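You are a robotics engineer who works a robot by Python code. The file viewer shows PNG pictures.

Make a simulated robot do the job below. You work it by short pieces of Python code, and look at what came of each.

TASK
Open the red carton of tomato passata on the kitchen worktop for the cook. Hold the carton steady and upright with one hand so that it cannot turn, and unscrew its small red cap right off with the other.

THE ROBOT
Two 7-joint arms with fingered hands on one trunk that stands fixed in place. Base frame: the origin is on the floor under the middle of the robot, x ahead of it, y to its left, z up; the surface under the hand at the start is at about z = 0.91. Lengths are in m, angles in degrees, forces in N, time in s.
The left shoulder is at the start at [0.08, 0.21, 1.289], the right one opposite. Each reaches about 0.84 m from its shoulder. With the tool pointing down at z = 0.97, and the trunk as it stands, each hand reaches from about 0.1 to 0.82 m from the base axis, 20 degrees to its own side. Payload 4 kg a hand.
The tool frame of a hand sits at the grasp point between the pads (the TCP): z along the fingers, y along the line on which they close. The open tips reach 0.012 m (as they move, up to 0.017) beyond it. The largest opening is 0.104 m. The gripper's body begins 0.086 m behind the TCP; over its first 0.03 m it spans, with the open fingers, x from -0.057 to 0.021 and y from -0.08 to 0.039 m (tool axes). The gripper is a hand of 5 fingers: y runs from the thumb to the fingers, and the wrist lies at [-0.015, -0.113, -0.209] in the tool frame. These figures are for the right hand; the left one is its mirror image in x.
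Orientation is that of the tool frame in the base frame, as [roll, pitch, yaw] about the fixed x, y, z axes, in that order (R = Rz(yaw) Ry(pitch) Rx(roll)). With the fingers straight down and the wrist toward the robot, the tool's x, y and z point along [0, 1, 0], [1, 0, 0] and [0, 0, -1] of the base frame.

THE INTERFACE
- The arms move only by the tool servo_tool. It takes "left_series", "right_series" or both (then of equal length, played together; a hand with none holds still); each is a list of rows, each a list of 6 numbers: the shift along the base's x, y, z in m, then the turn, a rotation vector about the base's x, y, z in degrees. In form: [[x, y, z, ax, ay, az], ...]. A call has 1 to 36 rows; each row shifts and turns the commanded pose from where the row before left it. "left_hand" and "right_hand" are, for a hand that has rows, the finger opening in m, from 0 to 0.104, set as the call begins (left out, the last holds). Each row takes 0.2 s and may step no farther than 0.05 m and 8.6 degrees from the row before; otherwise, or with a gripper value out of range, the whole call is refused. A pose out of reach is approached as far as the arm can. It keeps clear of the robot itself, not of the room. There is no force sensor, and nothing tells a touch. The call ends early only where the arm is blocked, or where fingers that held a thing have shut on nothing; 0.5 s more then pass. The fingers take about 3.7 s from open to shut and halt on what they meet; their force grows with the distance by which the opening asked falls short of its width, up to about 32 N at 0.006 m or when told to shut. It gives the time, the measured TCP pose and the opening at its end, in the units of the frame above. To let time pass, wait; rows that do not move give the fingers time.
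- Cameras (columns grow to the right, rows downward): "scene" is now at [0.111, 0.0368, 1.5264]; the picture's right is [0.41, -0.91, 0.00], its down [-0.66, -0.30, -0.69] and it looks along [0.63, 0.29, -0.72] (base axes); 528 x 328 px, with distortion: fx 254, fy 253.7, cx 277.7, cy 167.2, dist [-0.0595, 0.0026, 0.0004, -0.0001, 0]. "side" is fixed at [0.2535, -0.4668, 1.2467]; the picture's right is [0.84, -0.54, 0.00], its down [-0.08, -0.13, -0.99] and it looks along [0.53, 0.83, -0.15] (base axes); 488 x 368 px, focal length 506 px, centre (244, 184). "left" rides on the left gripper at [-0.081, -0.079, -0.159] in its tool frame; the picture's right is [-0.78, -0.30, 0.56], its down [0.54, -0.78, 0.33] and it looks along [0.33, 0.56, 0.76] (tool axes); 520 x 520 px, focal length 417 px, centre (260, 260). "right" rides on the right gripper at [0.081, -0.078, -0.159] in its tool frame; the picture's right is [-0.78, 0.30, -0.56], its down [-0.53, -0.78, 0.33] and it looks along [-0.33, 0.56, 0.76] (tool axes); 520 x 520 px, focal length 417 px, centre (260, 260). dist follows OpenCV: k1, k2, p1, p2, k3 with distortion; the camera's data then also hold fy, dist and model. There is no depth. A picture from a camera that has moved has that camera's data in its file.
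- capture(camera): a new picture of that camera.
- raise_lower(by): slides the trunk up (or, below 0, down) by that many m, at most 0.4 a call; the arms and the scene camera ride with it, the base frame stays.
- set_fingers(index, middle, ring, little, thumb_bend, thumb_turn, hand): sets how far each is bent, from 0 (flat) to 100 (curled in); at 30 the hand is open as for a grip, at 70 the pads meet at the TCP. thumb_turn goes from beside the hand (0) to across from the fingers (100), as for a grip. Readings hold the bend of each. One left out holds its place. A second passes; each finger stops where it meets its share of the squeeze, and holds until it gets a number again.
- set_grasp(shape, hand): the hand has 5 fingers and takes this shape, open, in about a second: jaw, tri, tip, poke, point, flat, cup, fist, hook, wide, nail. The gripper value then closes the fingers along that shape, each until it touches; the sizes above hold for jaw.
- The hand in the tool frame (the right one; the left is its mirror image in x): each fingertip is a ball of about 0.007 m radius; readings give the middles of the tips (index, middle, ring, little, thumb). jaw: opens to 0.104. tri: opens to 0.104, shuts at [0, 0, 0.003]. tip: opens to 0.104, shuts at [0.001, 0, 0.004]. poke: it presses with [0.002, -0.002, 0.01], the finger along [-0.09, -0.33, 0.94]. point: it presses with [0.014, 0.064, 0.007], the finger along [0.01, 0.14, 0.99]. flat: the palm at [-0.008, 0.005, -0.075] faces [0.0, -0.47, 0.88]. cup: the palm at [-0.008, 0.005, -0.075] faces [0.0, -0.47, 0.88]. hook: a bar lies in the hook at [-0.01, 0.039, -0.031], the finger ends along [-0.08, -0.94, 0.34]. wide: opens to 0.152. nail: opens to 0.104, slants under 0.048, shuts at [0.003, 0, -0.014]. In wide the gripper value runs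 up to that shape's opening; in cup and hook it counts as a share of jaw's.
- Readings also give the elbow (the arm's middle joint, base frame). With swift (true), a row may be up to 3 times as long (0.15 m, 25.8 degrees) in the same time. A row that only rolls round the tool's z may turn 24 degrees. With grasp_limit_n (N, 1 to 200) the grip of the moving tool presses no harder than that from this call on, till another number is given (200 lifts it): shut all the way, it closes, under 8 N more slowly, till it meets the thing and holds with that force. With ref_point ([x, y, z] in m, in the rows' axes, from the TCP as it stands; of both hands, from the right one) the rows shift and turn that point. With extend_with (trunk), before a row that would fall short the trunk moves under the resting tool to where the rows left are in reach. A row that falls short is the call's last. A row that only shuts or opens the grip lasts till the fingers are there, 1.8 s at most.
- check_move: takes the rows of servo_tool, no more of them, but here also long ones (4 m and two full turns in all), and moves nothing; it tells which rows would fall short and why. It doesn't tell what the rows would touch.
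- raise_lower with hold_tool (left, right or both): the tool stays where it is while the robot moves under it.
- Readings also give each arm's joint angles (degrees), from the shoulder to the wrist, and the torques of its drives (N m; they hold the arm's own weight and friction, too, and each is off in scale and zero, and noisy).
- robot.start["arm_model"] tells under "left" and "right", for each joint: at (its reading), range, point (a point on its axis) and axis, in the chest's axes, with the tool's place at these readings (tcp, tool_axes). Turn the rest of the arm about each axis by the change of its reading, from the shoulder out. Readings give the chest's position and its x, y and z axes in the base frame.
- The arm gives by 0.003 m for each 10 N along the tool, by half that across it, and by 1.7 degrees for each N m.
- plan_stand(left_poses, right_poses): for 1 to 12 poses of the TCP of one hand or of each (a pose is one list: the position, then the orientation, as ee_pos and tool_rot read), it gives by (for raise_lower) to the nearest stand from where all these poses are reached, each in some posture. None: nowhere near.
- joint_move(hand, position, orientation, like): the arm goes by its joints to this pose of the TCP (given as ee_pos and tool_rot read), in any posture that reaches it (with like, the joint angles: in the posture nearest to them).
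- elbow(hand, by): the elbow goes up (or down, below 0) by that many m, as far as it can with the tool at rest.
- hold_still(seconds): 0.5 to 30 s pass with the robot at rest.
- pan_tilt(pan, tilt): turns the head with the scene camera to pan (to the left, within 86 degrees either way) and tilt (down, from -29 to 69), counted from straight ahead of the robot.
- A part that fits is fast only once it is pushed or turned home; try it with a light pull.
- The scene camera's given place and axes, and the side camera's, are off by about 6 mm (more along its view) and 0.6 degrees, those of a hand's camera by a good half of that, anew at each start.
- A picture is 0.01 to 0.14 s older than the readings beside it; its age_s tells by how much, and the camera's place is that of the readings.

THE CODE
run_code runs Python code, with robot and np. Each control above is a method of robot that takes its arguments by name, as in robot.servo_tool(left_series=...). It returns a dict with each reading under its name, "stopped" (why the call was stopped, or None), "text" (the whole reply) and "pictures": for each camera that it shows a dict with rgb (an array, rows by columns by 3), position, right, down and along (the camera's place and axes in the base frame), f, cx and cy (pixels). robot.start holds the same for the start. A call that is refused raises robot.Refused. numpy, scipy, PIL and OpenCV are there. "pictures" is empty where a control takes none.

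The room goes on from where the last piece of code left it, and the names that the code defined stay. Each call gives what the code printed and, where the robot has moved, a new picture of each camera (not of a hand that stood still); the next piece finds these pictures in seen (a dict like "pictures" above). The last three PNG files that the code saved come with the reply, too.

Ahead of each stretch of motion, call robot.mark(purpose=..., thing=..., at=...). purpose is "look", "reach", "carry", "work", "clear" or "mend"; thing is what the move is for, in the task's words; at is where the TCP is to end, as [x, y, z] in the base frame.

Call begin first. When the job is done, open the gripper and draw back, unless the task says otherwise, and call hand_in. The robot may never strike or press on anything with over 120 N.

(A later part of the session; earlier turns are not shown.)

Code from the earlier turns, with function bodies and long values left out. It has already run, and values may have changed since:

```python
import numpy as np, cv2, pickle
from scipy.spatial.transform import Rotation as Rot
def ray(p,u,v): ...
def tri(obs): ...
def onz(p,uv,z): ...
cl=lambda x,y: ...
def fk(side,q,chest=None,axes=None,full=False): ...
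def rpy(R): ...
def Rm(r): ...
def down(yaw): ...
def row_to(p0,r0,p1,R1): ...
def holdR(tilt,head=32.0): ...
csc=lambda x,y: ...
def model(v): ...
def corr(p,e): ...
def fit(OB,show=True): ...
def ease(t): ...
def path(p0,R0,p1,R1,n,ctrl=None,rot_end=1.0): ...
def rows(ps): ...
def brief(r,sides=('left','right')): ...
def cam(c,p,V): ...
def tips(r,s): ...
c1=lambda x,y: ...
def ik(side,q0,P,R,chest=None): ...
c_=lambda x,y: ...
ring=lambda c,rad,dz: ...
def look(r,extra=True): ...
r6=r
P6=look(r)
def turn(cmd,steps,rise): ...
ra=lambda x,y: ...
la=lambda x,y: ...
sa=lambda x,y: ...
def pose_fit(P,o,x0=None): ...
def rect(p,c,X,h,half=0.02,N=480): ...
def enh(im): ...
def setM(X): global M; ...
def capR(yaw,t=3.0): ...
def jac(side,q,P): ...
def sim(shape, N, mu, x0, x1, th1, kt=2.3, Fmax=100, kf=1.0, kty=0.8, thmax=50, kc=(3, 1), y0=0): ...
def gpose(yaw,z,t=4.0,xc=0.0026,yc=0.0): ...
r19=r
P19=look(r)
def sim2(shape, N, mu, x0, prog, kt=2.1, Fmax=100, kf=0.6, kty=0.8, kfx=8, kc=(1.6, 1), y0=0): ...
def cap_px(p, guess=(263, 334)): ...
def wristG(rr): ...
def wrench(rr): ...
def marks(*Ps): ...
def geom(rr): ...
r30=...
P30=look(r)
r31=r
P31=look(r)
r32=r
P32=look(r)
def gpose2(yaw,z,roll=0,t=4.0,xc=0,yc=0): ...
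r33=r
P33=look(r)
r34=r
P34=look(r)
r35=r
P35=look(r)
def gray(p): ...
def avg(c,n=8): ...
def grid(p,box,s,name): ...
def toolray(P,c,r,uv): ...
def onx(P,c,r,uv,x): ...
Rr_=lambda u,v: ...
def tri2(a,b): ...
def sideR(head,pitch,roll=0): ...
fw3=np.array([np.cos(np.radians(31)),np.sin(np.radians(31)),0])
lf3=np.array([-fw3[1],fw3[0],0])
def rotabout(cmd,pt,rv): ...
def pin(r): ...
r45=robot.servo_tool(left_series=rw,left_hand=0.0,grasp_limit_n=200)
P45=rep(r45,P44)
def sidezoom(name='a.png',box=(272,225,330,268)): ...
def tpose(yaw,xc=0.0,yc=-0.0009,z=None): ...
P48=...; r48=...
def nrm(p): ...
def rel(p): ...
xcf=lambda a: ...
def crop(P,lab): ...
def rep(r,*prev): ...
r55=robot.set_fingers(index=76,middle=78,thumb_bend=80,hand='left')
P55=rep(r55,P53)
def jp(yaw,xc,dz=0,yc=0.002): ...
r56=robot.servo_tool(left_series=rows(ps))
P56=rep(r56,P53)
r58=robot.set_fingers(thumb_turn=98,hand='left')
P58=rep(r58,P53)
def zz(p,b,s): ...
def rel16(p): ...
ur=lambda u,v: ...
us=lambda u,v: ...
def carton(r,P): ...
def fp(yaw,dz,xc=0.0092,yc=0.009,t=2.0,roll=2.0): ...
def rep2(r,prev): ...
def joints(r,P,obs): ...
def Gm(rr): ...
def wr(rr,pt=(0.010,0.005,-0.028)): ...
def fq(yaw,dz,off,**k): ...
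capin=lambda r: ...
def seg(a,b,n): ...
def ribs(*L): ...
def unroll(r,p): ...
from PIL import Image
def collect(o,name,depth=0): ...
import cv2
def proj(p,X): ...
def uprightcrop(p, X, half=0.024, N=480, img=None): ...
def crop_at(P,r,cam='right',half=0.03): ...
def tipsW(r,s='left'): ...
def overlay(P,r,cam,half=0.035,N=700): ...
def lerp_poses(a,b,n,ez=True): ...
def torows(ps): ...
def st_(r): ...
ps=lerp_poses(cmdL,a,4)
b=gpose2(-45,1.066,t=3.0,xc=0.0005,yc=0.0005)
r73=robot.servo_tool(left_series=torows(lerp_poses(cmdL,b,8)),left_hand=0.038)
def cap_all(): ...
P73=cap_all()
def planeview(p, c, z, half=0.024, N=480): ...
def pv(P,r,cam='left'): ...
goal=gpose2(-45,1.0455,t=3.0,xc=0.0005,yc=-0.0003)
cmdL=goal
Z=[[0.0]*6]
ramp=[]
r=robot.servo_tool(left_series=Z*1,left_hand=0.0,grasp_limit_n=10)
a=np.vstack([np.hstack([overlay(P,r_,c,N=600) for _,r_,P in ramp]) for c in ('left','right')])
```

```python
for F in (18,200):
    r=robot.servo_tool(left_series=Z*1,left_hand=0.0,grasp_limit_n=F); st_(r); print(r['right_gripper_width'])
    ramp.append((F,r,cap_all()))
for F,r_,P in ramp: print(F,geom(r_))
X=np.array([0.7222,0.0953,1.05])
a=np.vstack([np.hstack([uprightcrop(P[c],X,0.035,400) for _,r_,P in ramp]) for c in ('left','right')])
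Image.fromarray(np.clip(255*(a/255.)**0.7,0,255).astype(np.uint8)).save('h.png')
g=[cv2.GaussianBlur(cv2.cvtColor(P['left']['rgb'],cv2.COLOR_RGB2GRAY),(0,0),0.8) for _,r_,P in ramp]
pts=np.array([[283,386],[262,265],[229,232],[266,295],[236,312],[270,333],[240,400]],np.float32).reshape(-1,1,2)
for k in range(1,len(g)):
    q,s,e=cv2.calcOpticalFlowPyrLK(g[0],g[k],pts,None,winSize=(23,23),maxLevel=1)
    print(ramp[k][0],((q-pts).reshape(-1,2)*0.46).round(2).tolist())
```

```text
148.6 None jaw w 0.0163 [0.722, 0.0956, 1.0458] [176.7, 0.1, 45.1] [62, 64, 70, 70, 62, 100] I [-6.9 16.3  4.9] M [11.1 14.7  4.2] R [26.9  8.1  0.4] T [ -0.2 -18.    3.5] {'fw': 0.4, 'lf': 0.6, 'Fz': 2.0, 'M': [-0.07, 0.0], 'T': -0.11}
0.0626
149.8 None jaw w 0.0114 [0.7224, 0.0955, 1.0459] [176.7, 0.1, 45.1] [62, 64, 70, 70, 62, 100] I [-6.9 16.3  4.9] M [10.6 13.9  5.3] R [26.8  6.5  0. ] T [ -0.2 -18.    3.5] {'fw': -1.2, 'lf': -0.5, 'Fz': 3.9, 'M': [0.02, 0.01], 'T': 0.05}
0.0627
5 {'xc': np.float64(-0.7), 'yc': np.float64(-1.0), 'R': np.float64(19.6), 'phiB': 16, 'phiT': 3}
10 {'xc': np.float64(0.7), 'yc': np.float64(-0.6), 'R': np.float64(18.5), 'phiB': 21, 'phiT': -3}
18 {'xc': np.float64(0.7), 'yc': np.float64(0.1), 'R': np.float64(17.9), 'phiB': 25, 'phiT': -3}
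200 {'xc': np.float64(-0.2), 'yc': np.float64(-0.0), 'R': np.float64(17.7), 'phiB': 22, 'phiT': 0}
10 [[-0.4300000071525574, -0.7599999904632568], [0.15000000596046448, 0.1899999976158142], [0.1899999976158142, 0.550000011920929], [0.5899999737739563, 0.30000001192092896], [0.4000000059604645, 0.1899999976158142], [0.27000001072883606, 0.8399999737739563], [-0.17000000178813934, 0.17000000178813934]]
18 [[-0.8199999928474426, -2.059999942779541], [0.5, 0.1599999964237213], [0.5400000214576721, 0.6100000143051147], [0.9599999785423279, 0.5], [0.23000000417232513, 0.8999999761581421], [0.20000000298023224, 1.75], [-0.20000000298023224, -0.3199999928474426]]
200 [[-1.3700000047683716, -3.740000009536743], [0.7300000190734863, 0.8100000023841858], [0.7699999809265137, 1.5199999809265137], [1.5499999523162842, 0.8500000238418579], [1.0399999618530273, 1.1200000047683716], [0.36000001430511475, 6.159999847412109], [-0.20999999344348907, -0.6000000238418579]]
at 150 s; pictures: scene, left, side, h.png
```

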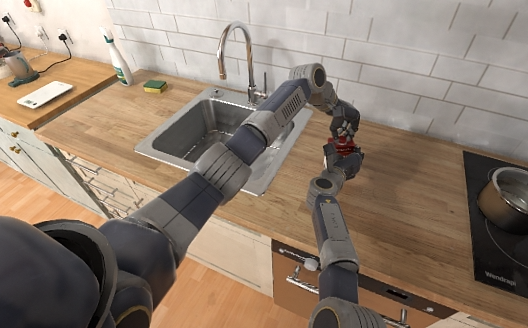

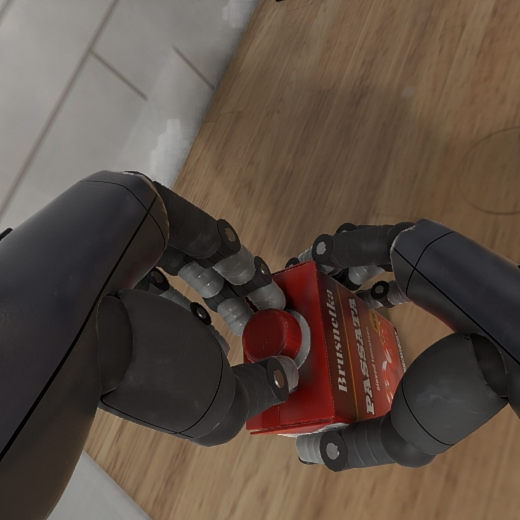

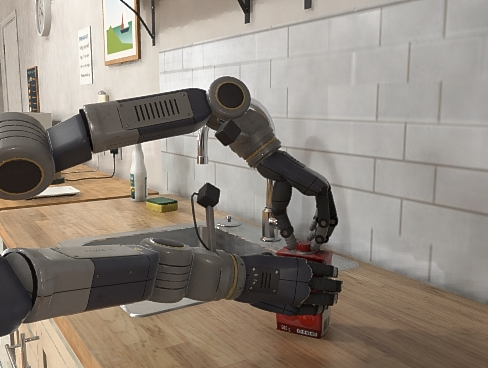

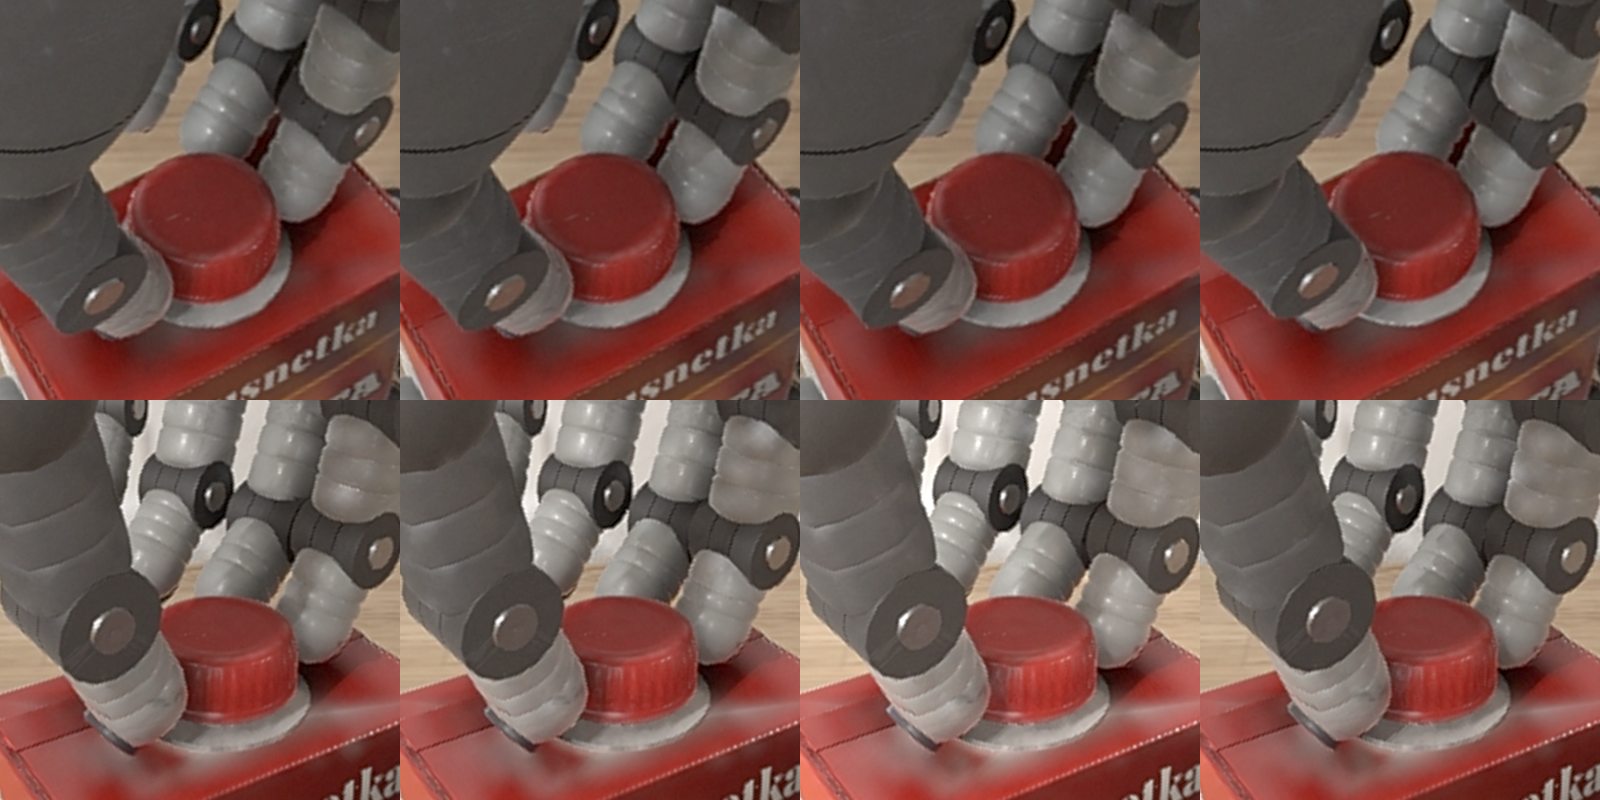

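```python
def toolview(P,r,z=0.003,half=0.04,N=400,cx=0.005):
    # plane z=const of the tool frame, y up, x to the left (as seen from above)
    p=P['left']; R=Rm(r['left_tool_rot']); u=np.linspace(-half,half,N); U,V=np.meshgrid(u,u)
    Xt=np.stack([cx-U,-V,np.full_like(U,z)],-1)
    D=Xt@R.T+np.array(r['left_ee_pos'])-np.array(p['position']); zz_=D@np.array(p['along'])
    mx=(p['cx']+p['f']*(D@np.array(p['right']))/zz_).astype(np.float32); my=(p['cy']+p['f']*(D@np.array(p['down']))/zz_).astype(np.float32)
    im=cv2.remap(p['rgb'],mx,my,cv2.INTER_CUBIC); im=np.clip(255*(im/255.)**0.7,0,255).astype(np.uint8).copy()
    s=N/(2*half)
    for i,T in enumerate(r['left_fingertips']):
        if i==3: continue
        cv2.circle(im,(int(N/2-(T[0]-cx)*s),int(N/2-T[1]*s)),2,(0,255,0),-1)
    cv2.line(im,(int(N/2+cx*s),0),(int(N/2+cx*s),N),(0,200,255),1); cv2.line(im,(0,N//2),(N,N//2),(0,200,255),1)
    cv2.putText(im,f"t{r['time']} yaw{r['left_tool_rot'][2]-90:.0f}",(5,15),0,0.5,(255,255,0),1)
    return im
r74,P74=ramp[-1][1],ramp[-1][2]
L=[(P74,r74),(P30,r30),(P31,r31),(P32,r32),(P33,r33),(P34,r34),(P35,r35),(P19,r19),(P55,r55),(P56,r56),(P58,r58),(P48,r48)]
t=[toolview(*x) for x in L]
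Image.fromarray(np.vstack([np.hstack(t[i:i+4]) for i in (0,4,8)])).save('h.png')
```

```text
at 150 s; pictures: h.png
```

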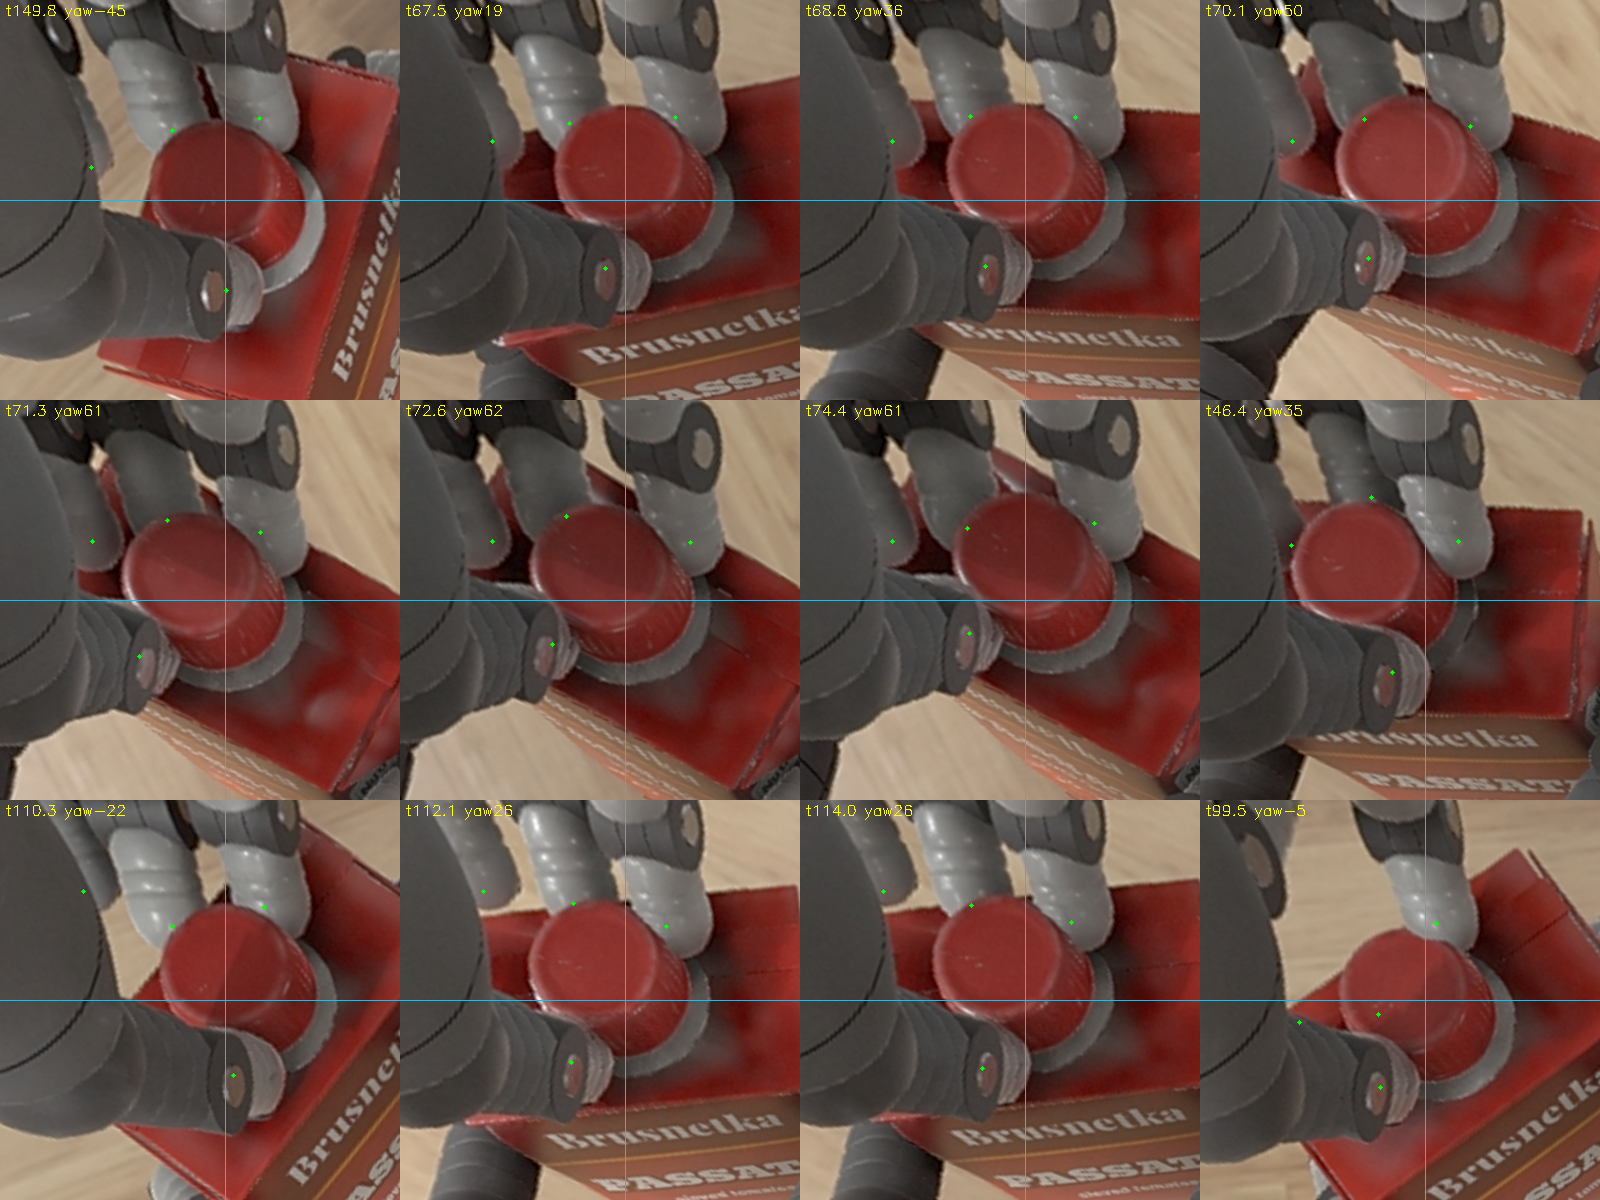

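```python
robot.mark(purpose='reach',thing='red cap',at=[0.7224,0.0955,1.043])
def track(Pa,Pb,cam,pts,win=21):
    ga,gb=[cv2.GaussianBlur(cv2.cvtColor(P[cam]['rgb'],cv2.COLOR_RGB2GRAY),(0,0),0.8) for P in (Pa,Pb)]
    pts=np.array(pts,np.float32).reshape(-1,1,2)
    q,s,e=cv2.calcOpticalFlowPyrLK(ga,gb,pts,None,winSize=(win,win),maxLevel=2)
    return (q-pts).reshape(-1,2)
def mv(d,n=2,**k):
    global cmdL
    b=(cmdL[0]+np.array(d),cmdL[1]); r=robot.servo_tool(left_series=torows(lerp_poses(cmdL,b,n,False)),**k); cmdL=b; st_(r); print('   cmd',cmdL[0].round(4)); return r
push=[]
r=mv([0,0,-0.003],2,left_hand=0.0,grasp_limit_n=8); push.append((r,cap_all()))
r=mv([0,0,-0.003],2); push.append((r,cap_all()))
X=np.array([0.7222,0.0953,1.045])
L=[ramp[1][2]]+[P for _,P in push]
a=np.vstack([np.hstack([uprightcrop(P[c],X,0.03,480) for P in L]) for c in ('left','right')])
Image.fromarray(np.clip(255*(a/255.)**0.7,0,255).astype(np.uint8)).save('h.png')
```

```text
150.6 None jaw w 0.0141 [0.7235, 0.0949, 1.0456] [176.6, 0.0, 44.8] [62, 64, 70, 70, 61, 100] I [-6.1 16.5  4. ] M [11.4 13.8  5.5] R [26.8  6.5  0. ] T [ -0.4 -19.2   3.5] {'fw': 0.0, 'lf': -0.1, 'Fz': -2.6, 'M': [-0.06, 0.02], 'T': -0.09}
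   cmd [0.7222 0.0954 1.0425]
151.4 None jaw w 0.0149 [0.7231, 0.0949, 1.045] [176.6, 0.0, 45.0] [63, 64, 70, 70, 61, 100] I [-7.2 15.9  5.1] M [11.4 13.9  4.2] R [26.8  6.5  0. ] T [ -0.4 -19.2   3.5] {'fw': 1.6, 'lf': -1.7, 'Fz': -8.1, 'M': [-0.06, 0.02], 'T': -0.1}
   cmd [0.7222 0.0954 1.0395]
at 151 s; pictures: scene, left, side, h.png
```

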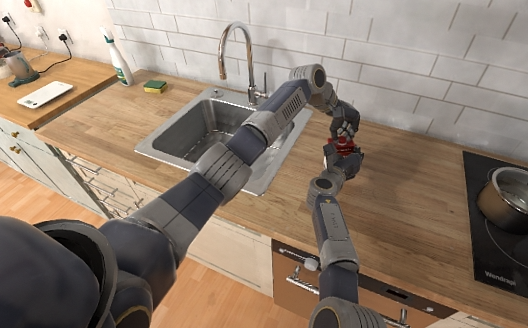

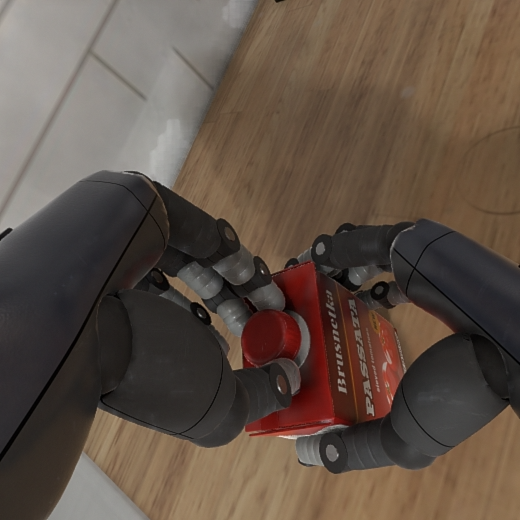

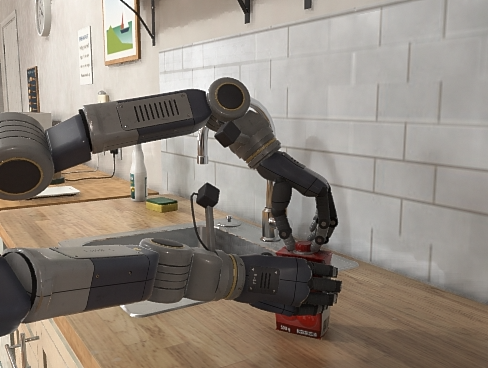

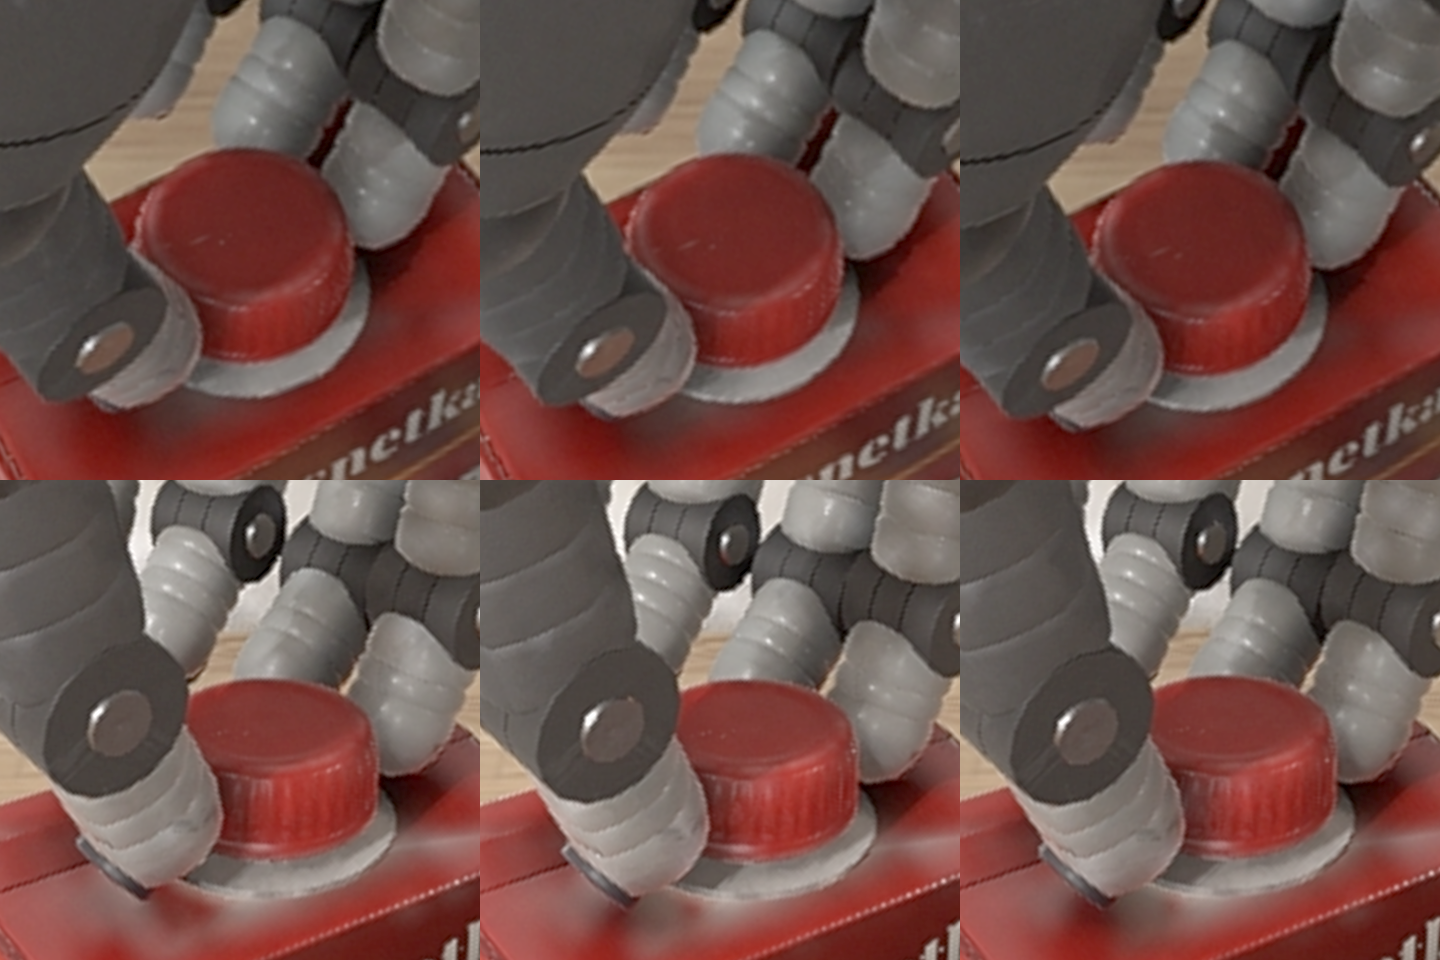

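```python
r=mv([-0.0005,0.0005,-0.004],2); push.append((r,cap_all()))
if r['left_ee_pos'][2]>1.0432:
    r=mv([-0.0005,0.0005,-0.004],2); push.append((r,cap_all()))
L=[P for _,P in push[-3:]]
a=np.vstack([np.hstack([uprightcrop(P[c],X,0.03,480) for P in L]) for c in ('left','right')])
Image.fromarray(np.clip(255*(a/255.)**0.7,0,255).astype(np.uint8)).save('h.png')
```

```text
151.9 None jaw w 0.0152 [0.7229, 0.0946, 1.0445] [176.3, -0.1, 44.9] [63, 64, 70, 70, 61, 100] I [-7.1 15.5  5.3] M [11.4 13.9  4.2] R [26.8  6.5  0. ] T [ -0.5 -20.3   2.9] {'fw': 2.4, 'lf': -2.2, 'Fz': -15.7, 'M': [-0.13, 0.01], 'T': -0.05}
   cmd [0.7217 0.0959 1.0355]
152.5 None jaw w 0.0154 [0.7221, 0.0933, 1.0445] [176.3, -0.2, 44.9] [63, 64, 70, 70, 61, 100] I [-7.1 15.5  5.3] M [11.4 13.9  4.2] R [26.8  6.5  0. ] T [ -0.5 -20.3   2.9] {'fw': 4.0, 'lf': -3.9, 'Fz': -22.5, 'M': [-0.14, 0.02], 'T': -0.14}
   cmd [0.7212 0.0964 1.0315]
at 153 s; pictures: scene, side, h.png
```

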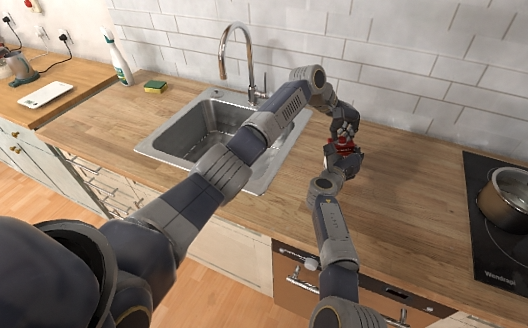

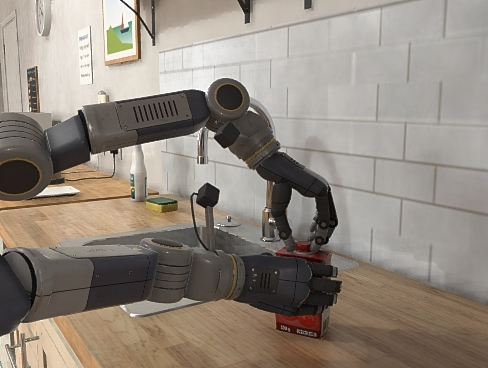

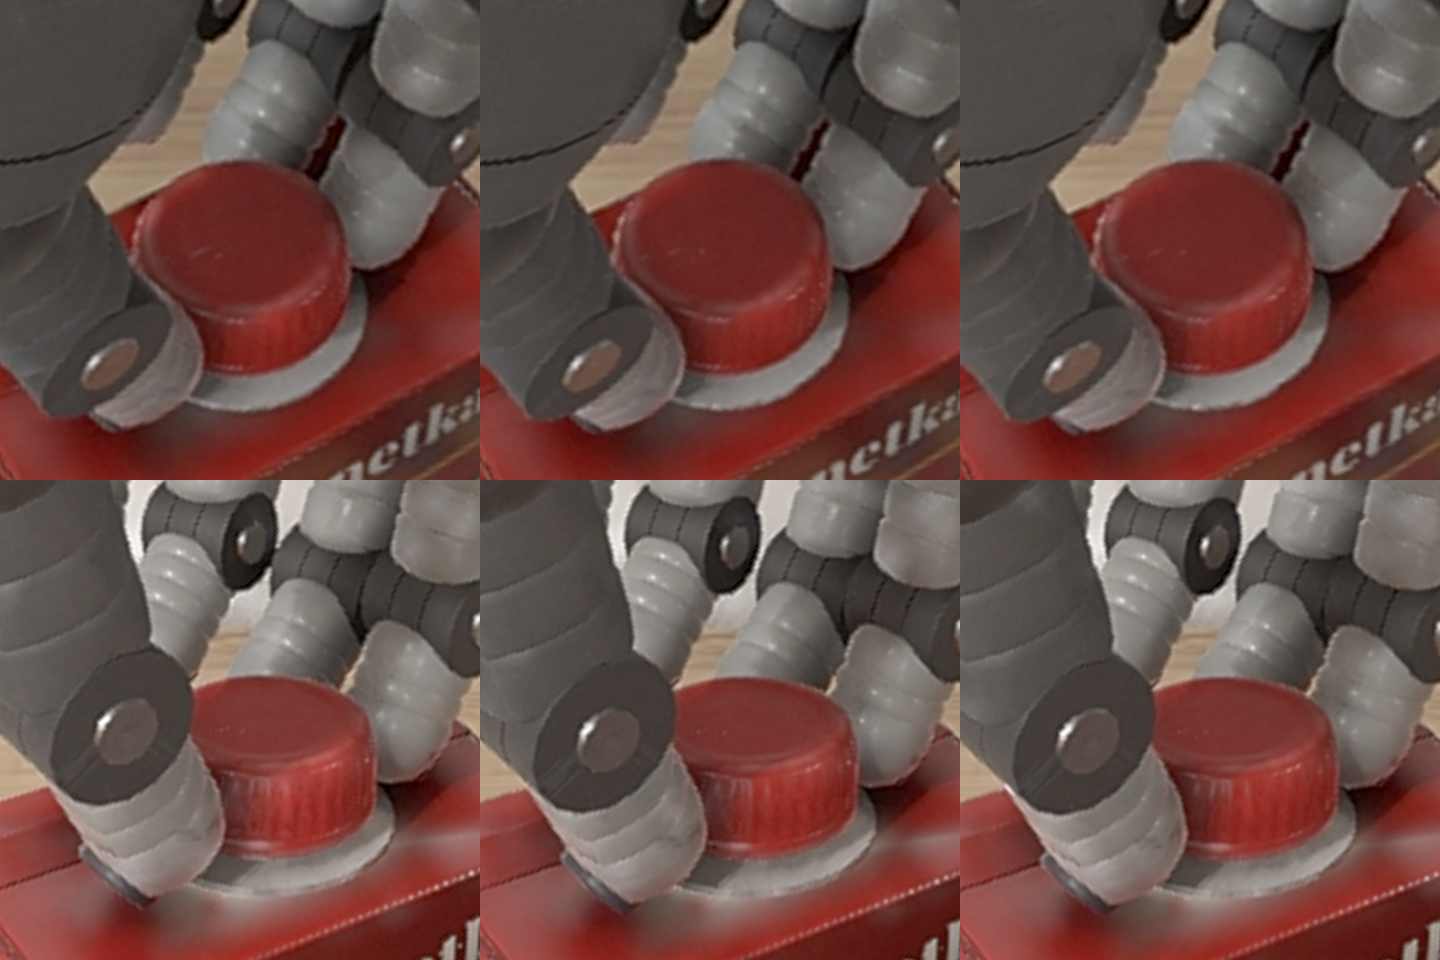

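```python
def avgpic(c,n=8):
    ps=[robot.capture(camera=c)['pictures'][c] for _ in range(n)]
    p=dict(ps[0]); p['rgb']=np.mean([q['rgb'].astype(np.float32) for q in ps],0).astype(np.float32); return p
A={c:avgpic(c,4) for c in ('side','right','left')}
def show(p,X,half,N=700,g=0.7):
    im=uprightcrop(p,X,half,N); return np.clip(255*(np.clip(im,0,255)/255.)**g,0,255).astype(np.uint8)
a=np.hstack([show(A['side'],(0.7225,0.0959,1.045),0.045),show(A['right'],(0.7225,0.0959,1.038),0.03)])
b=np.hstack([show(ramp[1][2]['side'],(0.7225,0.0959,1.045),0.045),show(P6['right'],(0.7403,0.0989,1.038),0.03)])
Image.fromarray(np.vstack([a,b])).save('h.png')
```

```text
at 153 s; pictures: h.png
```

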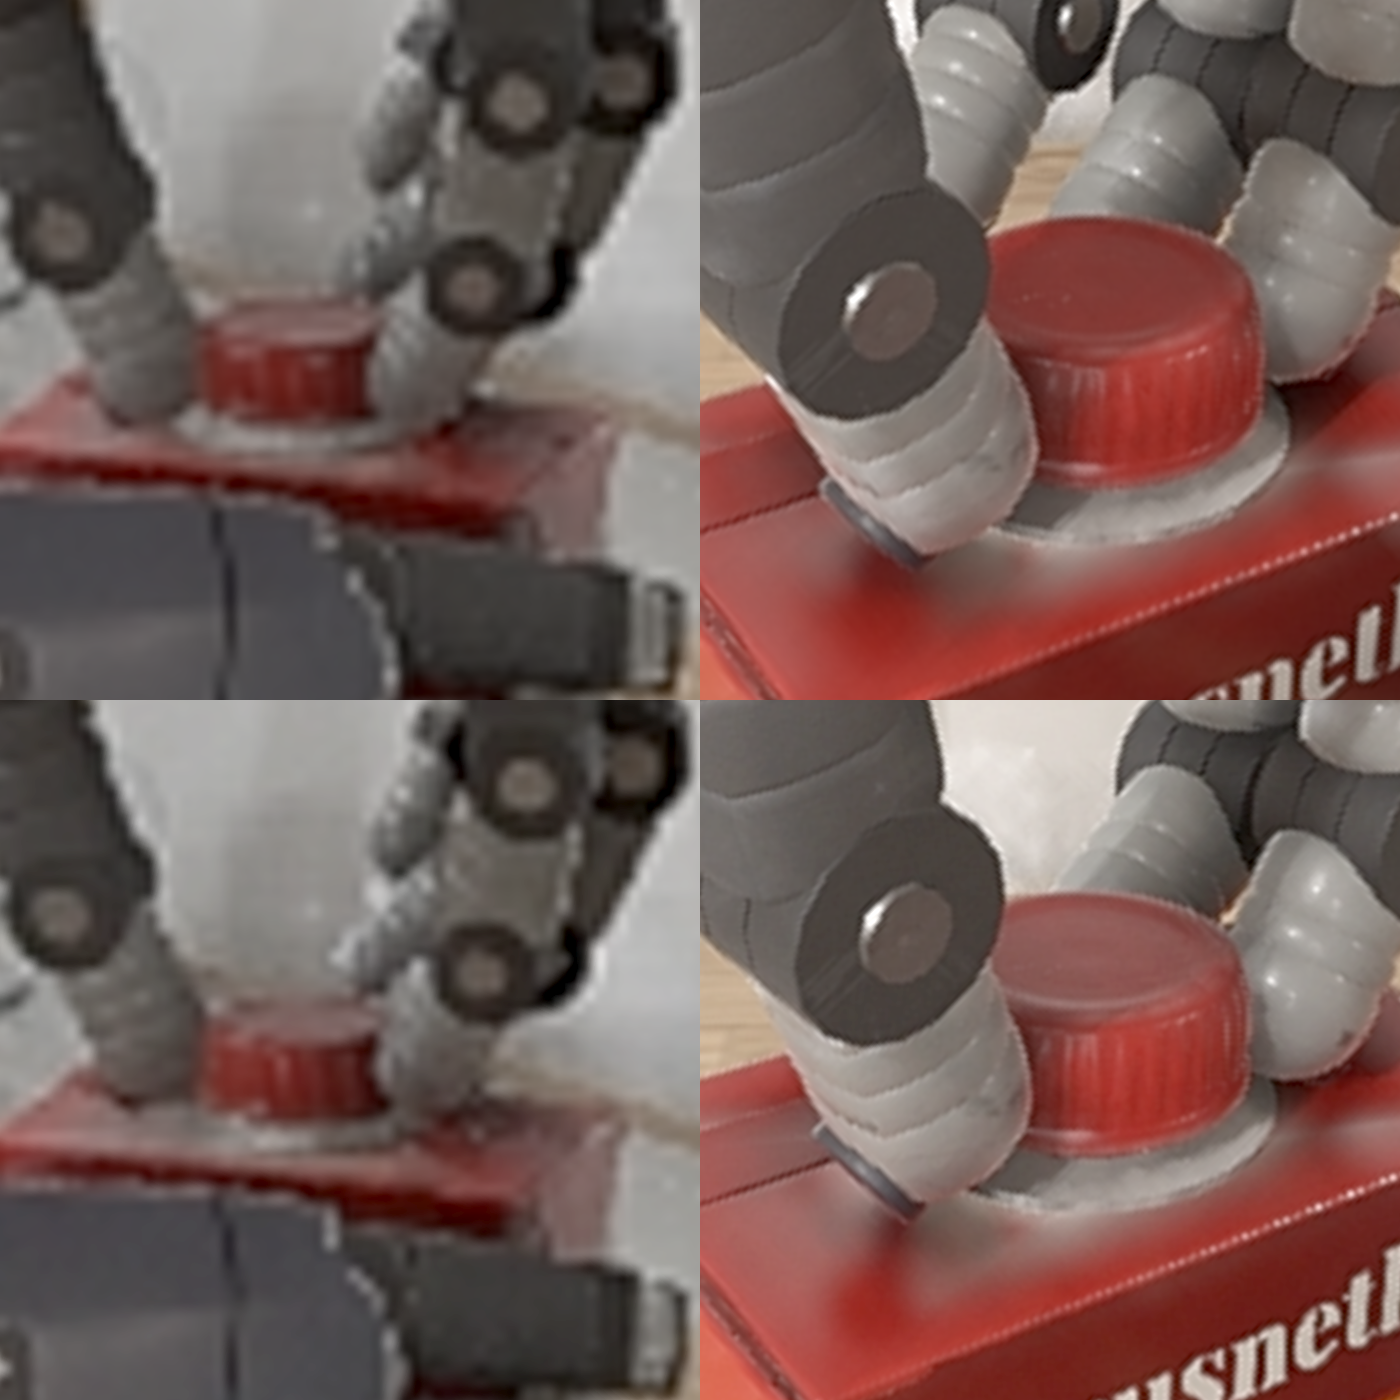

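```python
pull=[]
r=mv([0.001,-0.001,0.013],4,left_hand=0.0,grasp_limit_n=5); pull.append((r,cap_all()))
for k in range(2):
    r=mv([0,0,0.0035],2); pull.append((r,cap_all())); print('   right',r['right_ee_pos'])
    if r['left_ee_pos'][2]-r['right_ee_pos'][2]>1.047-0.9977: break
L=[P for _,P in pull[-3:]]
a=np.vstack([np.hstack([uprightcrop(P[c],X,0.03,480) for P in L]) for c in ('side','right')])
Image.fromarray(np.clip(255*(a/255.)**0.7,0,255).astype(np.uint8)).save('h.png')
```

```text
153.8 None jaw w 0.0151 [0.724, 0.0946, 1.0453] [176.8, 0.1, 44.9] [62, 64, 70, 70, 61, 100] I [-5.2 15.6  5.1] M [11.1 13.1  3.5] R [26.8  6.5  0. ] T [ -1.  -19.8   3.4] {'fw': -0.7, 'lf': 0.7, 'Fz': -0.4, 'M': [-0.07, -0.01], 'T': 0.01}
   cmd [0.7222 0.0954 1.0445]
154.6 None jaw w 0.015 [0.7224, 0.0943, 1.0475] [176.9, 0.1, 44.9] [62, 64, 70, 70, 61, 100] I [-5.2 15.6  5.1] M [11.2 15.7  5.4] R [26.8  6.5  0. ] T [ -1.  -19.8   3.4] {'fw': -1.8, 'lf': 2.1, 'Fz': 6.4, 'M': [-0.04, -0.01], 'T': 0.04}
   cmd [0.7222 0.0954 1.048 ]
   right [0.7264, 0.0985, 0.9978]
at 155 s; pictures: scene, left, side, h.png
```

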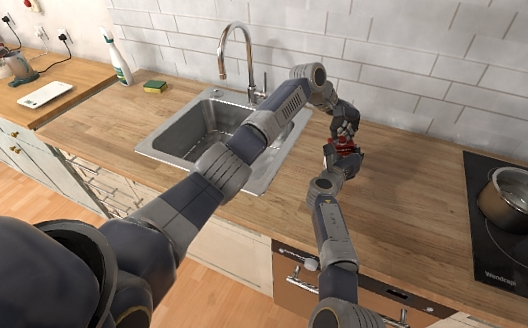

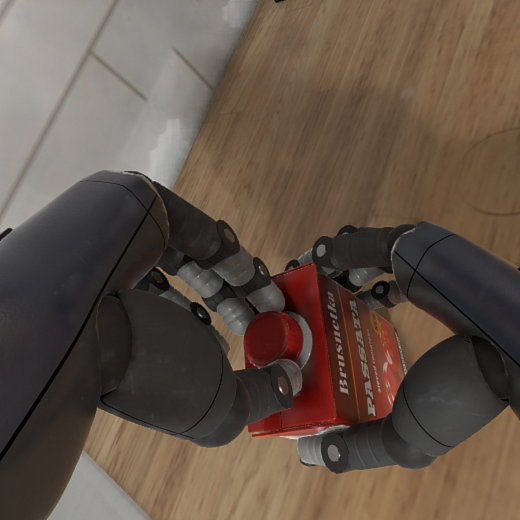

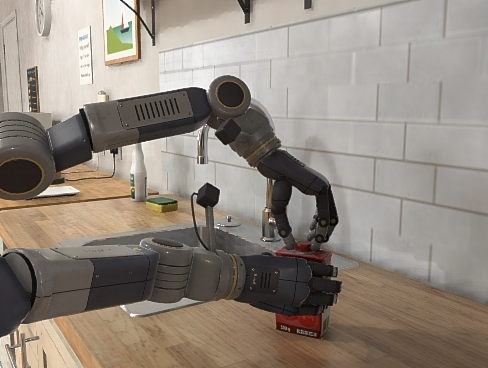

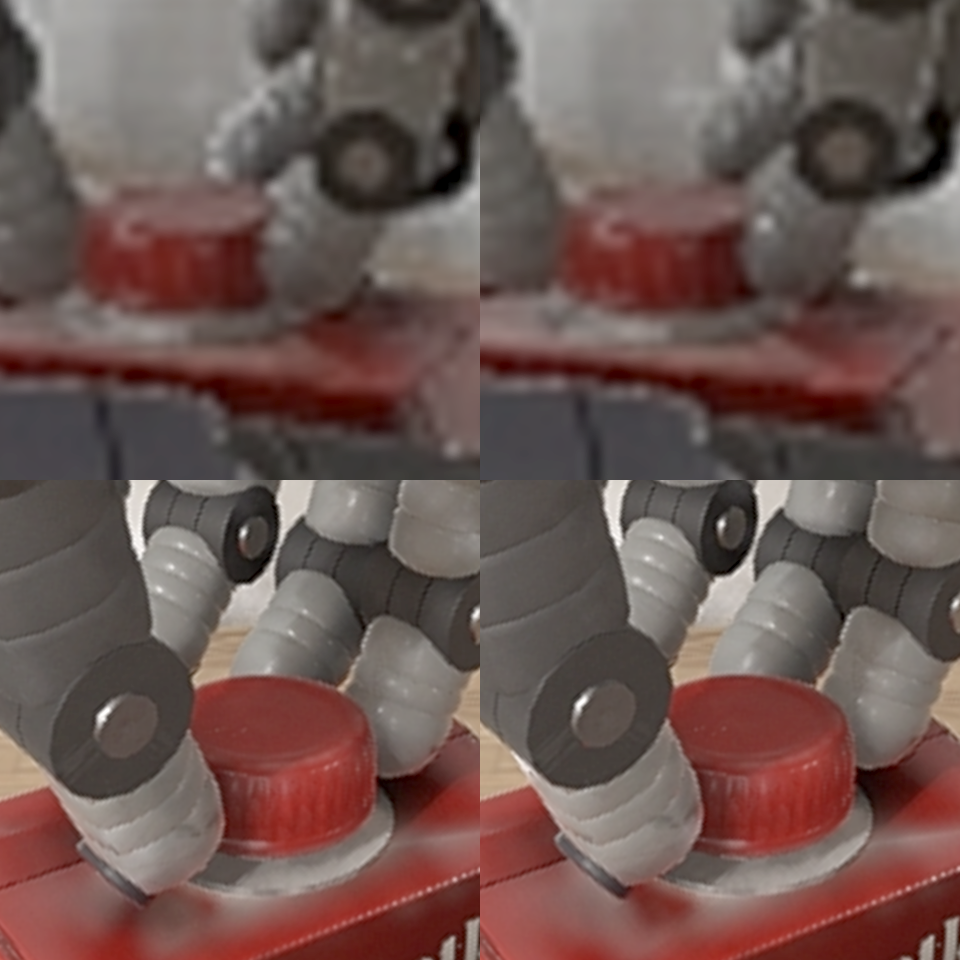

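```python
def relz(Pa,Pb):
    X=np.array([0.7222,0.0953,1.045])
    a,b=[cv2.cvtColor(uprightcrop(P['right'],X,0.03,240),cv2.COLOR_RGB2GRAY) for P in (Pa,Pb)]
    pts=np.array([[62,196],[85,180],[203,128],[150,175],[60,120],[126,28]],np.float32).reshape(-1,1,2) # nail, thumb pad, index tip, cap foot, IP pin, ring pin
    q,s,e=cv2.calcOpticalFlowPyrLK(a,b,pts,None,winSize=(35,35),maxLevel=2)
    d=(q-pts).reshape(-1,2)/4
    return np.c_[d[:,0],-d[:,1]/0.87].round(2).tolist()
push2=[]
r=mv([0,0,-0.004],3,left_hand=0.0,grasp_limit_n=10); push2.append((r,cap_all())); print(np.round(relz(pull[-1][1],push2[-1][1]),2).tolist())
for k in range(4):
    r=mv([-0.0003,0.0003,-0.0032],2); push2.append((r,cap_all()))
    d=np.array(relz(push2[0][1],push2[-1][1])); print(np.round(d,2).tolist())
    if min(d[0,1],d[2,1])-d[3,1]<-1.0: break
L=[push2[0][1]]+[P for _,P in push2[-2:]]
a=np.vstack([np.hstack([uprightcrop(P[c],X,0.03,480) for P in L]) for c in ('side','right')])
Image.fromarray(np.clip(255*(a/255.)**0.7,0,255).astype(np.uint8)).save('h.png')
```

```text
156.1 None jaw w 0.0134 [0.7233, 0.0947, 1.0455] [176.5, 0.0, 45.0] [62, 64, 70, 70, 62, 100] I [-5.2 15.6  5.1] M [10.5 13.6  5.5] R [26.8  6.5  0. ] T [ -0.2 -19.2   3.1] {'fw': 0.2, 'lf': 0.1, 'Fz': -2.9, 'M': [-0.04, -0.01], 'T': 0.07}
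   cmd [0.7222 0.0954 1.044 ]
[[-0.0, -0.88], [0.39, -0.77], [-0.29, -1.56], [-0.09, 0.38], [0.32, -1.43], [-0.12, -1.33]]
156.8 None jaw w 0.0135 [0.7225, 0.0939, 1.0445] [176.5, -0.1, 44.9] [62, 64, 70, 70, 62, 100] I [-5.2 15.6  5.1] M [10.5 13.6  5.5] R [26.8  6.5  0. ] T [ -0.2 -19.2   3.1] {'fw': 1.1, 'lf': -0.8, 'Fz': -7.4, 'M': [-0.05, -0.0], 'T': 0.11}
   cmd [0.7219 0.0957 1.0408]
[[0.07, -0.54], [-1.02, -1.49], [0.28, -0.02], [0.08, -0.24], [0.11, -0.98], [0.12, -0.58]]
157.3 None jaw w 0.0137 [0.7228, 0.0952, 1.0437] [176.3, -0.1, 44.9] [62, 64, 70, 70, 62, 100] I [-5.2 15.6  5.1] M [10.5 13.6  5.5] R [26.8  6.5  0. ] T [ -0.2 -19.2   3.1] {'fw': 2.5, 'lf': -1.6, 'Fz': -13.8, 'M': [-0.05, -0.0], 'T': 0.08}
   cmd [0.7216 0.096  1.0376]
[[0.06, -1.25], [0.05, -1.68], [0.19, -0.92], [0.15, -0.2], [0.1, -1.91], [0.06, -1.25]]
at 157 s; pictures: scene, side, h.png
```

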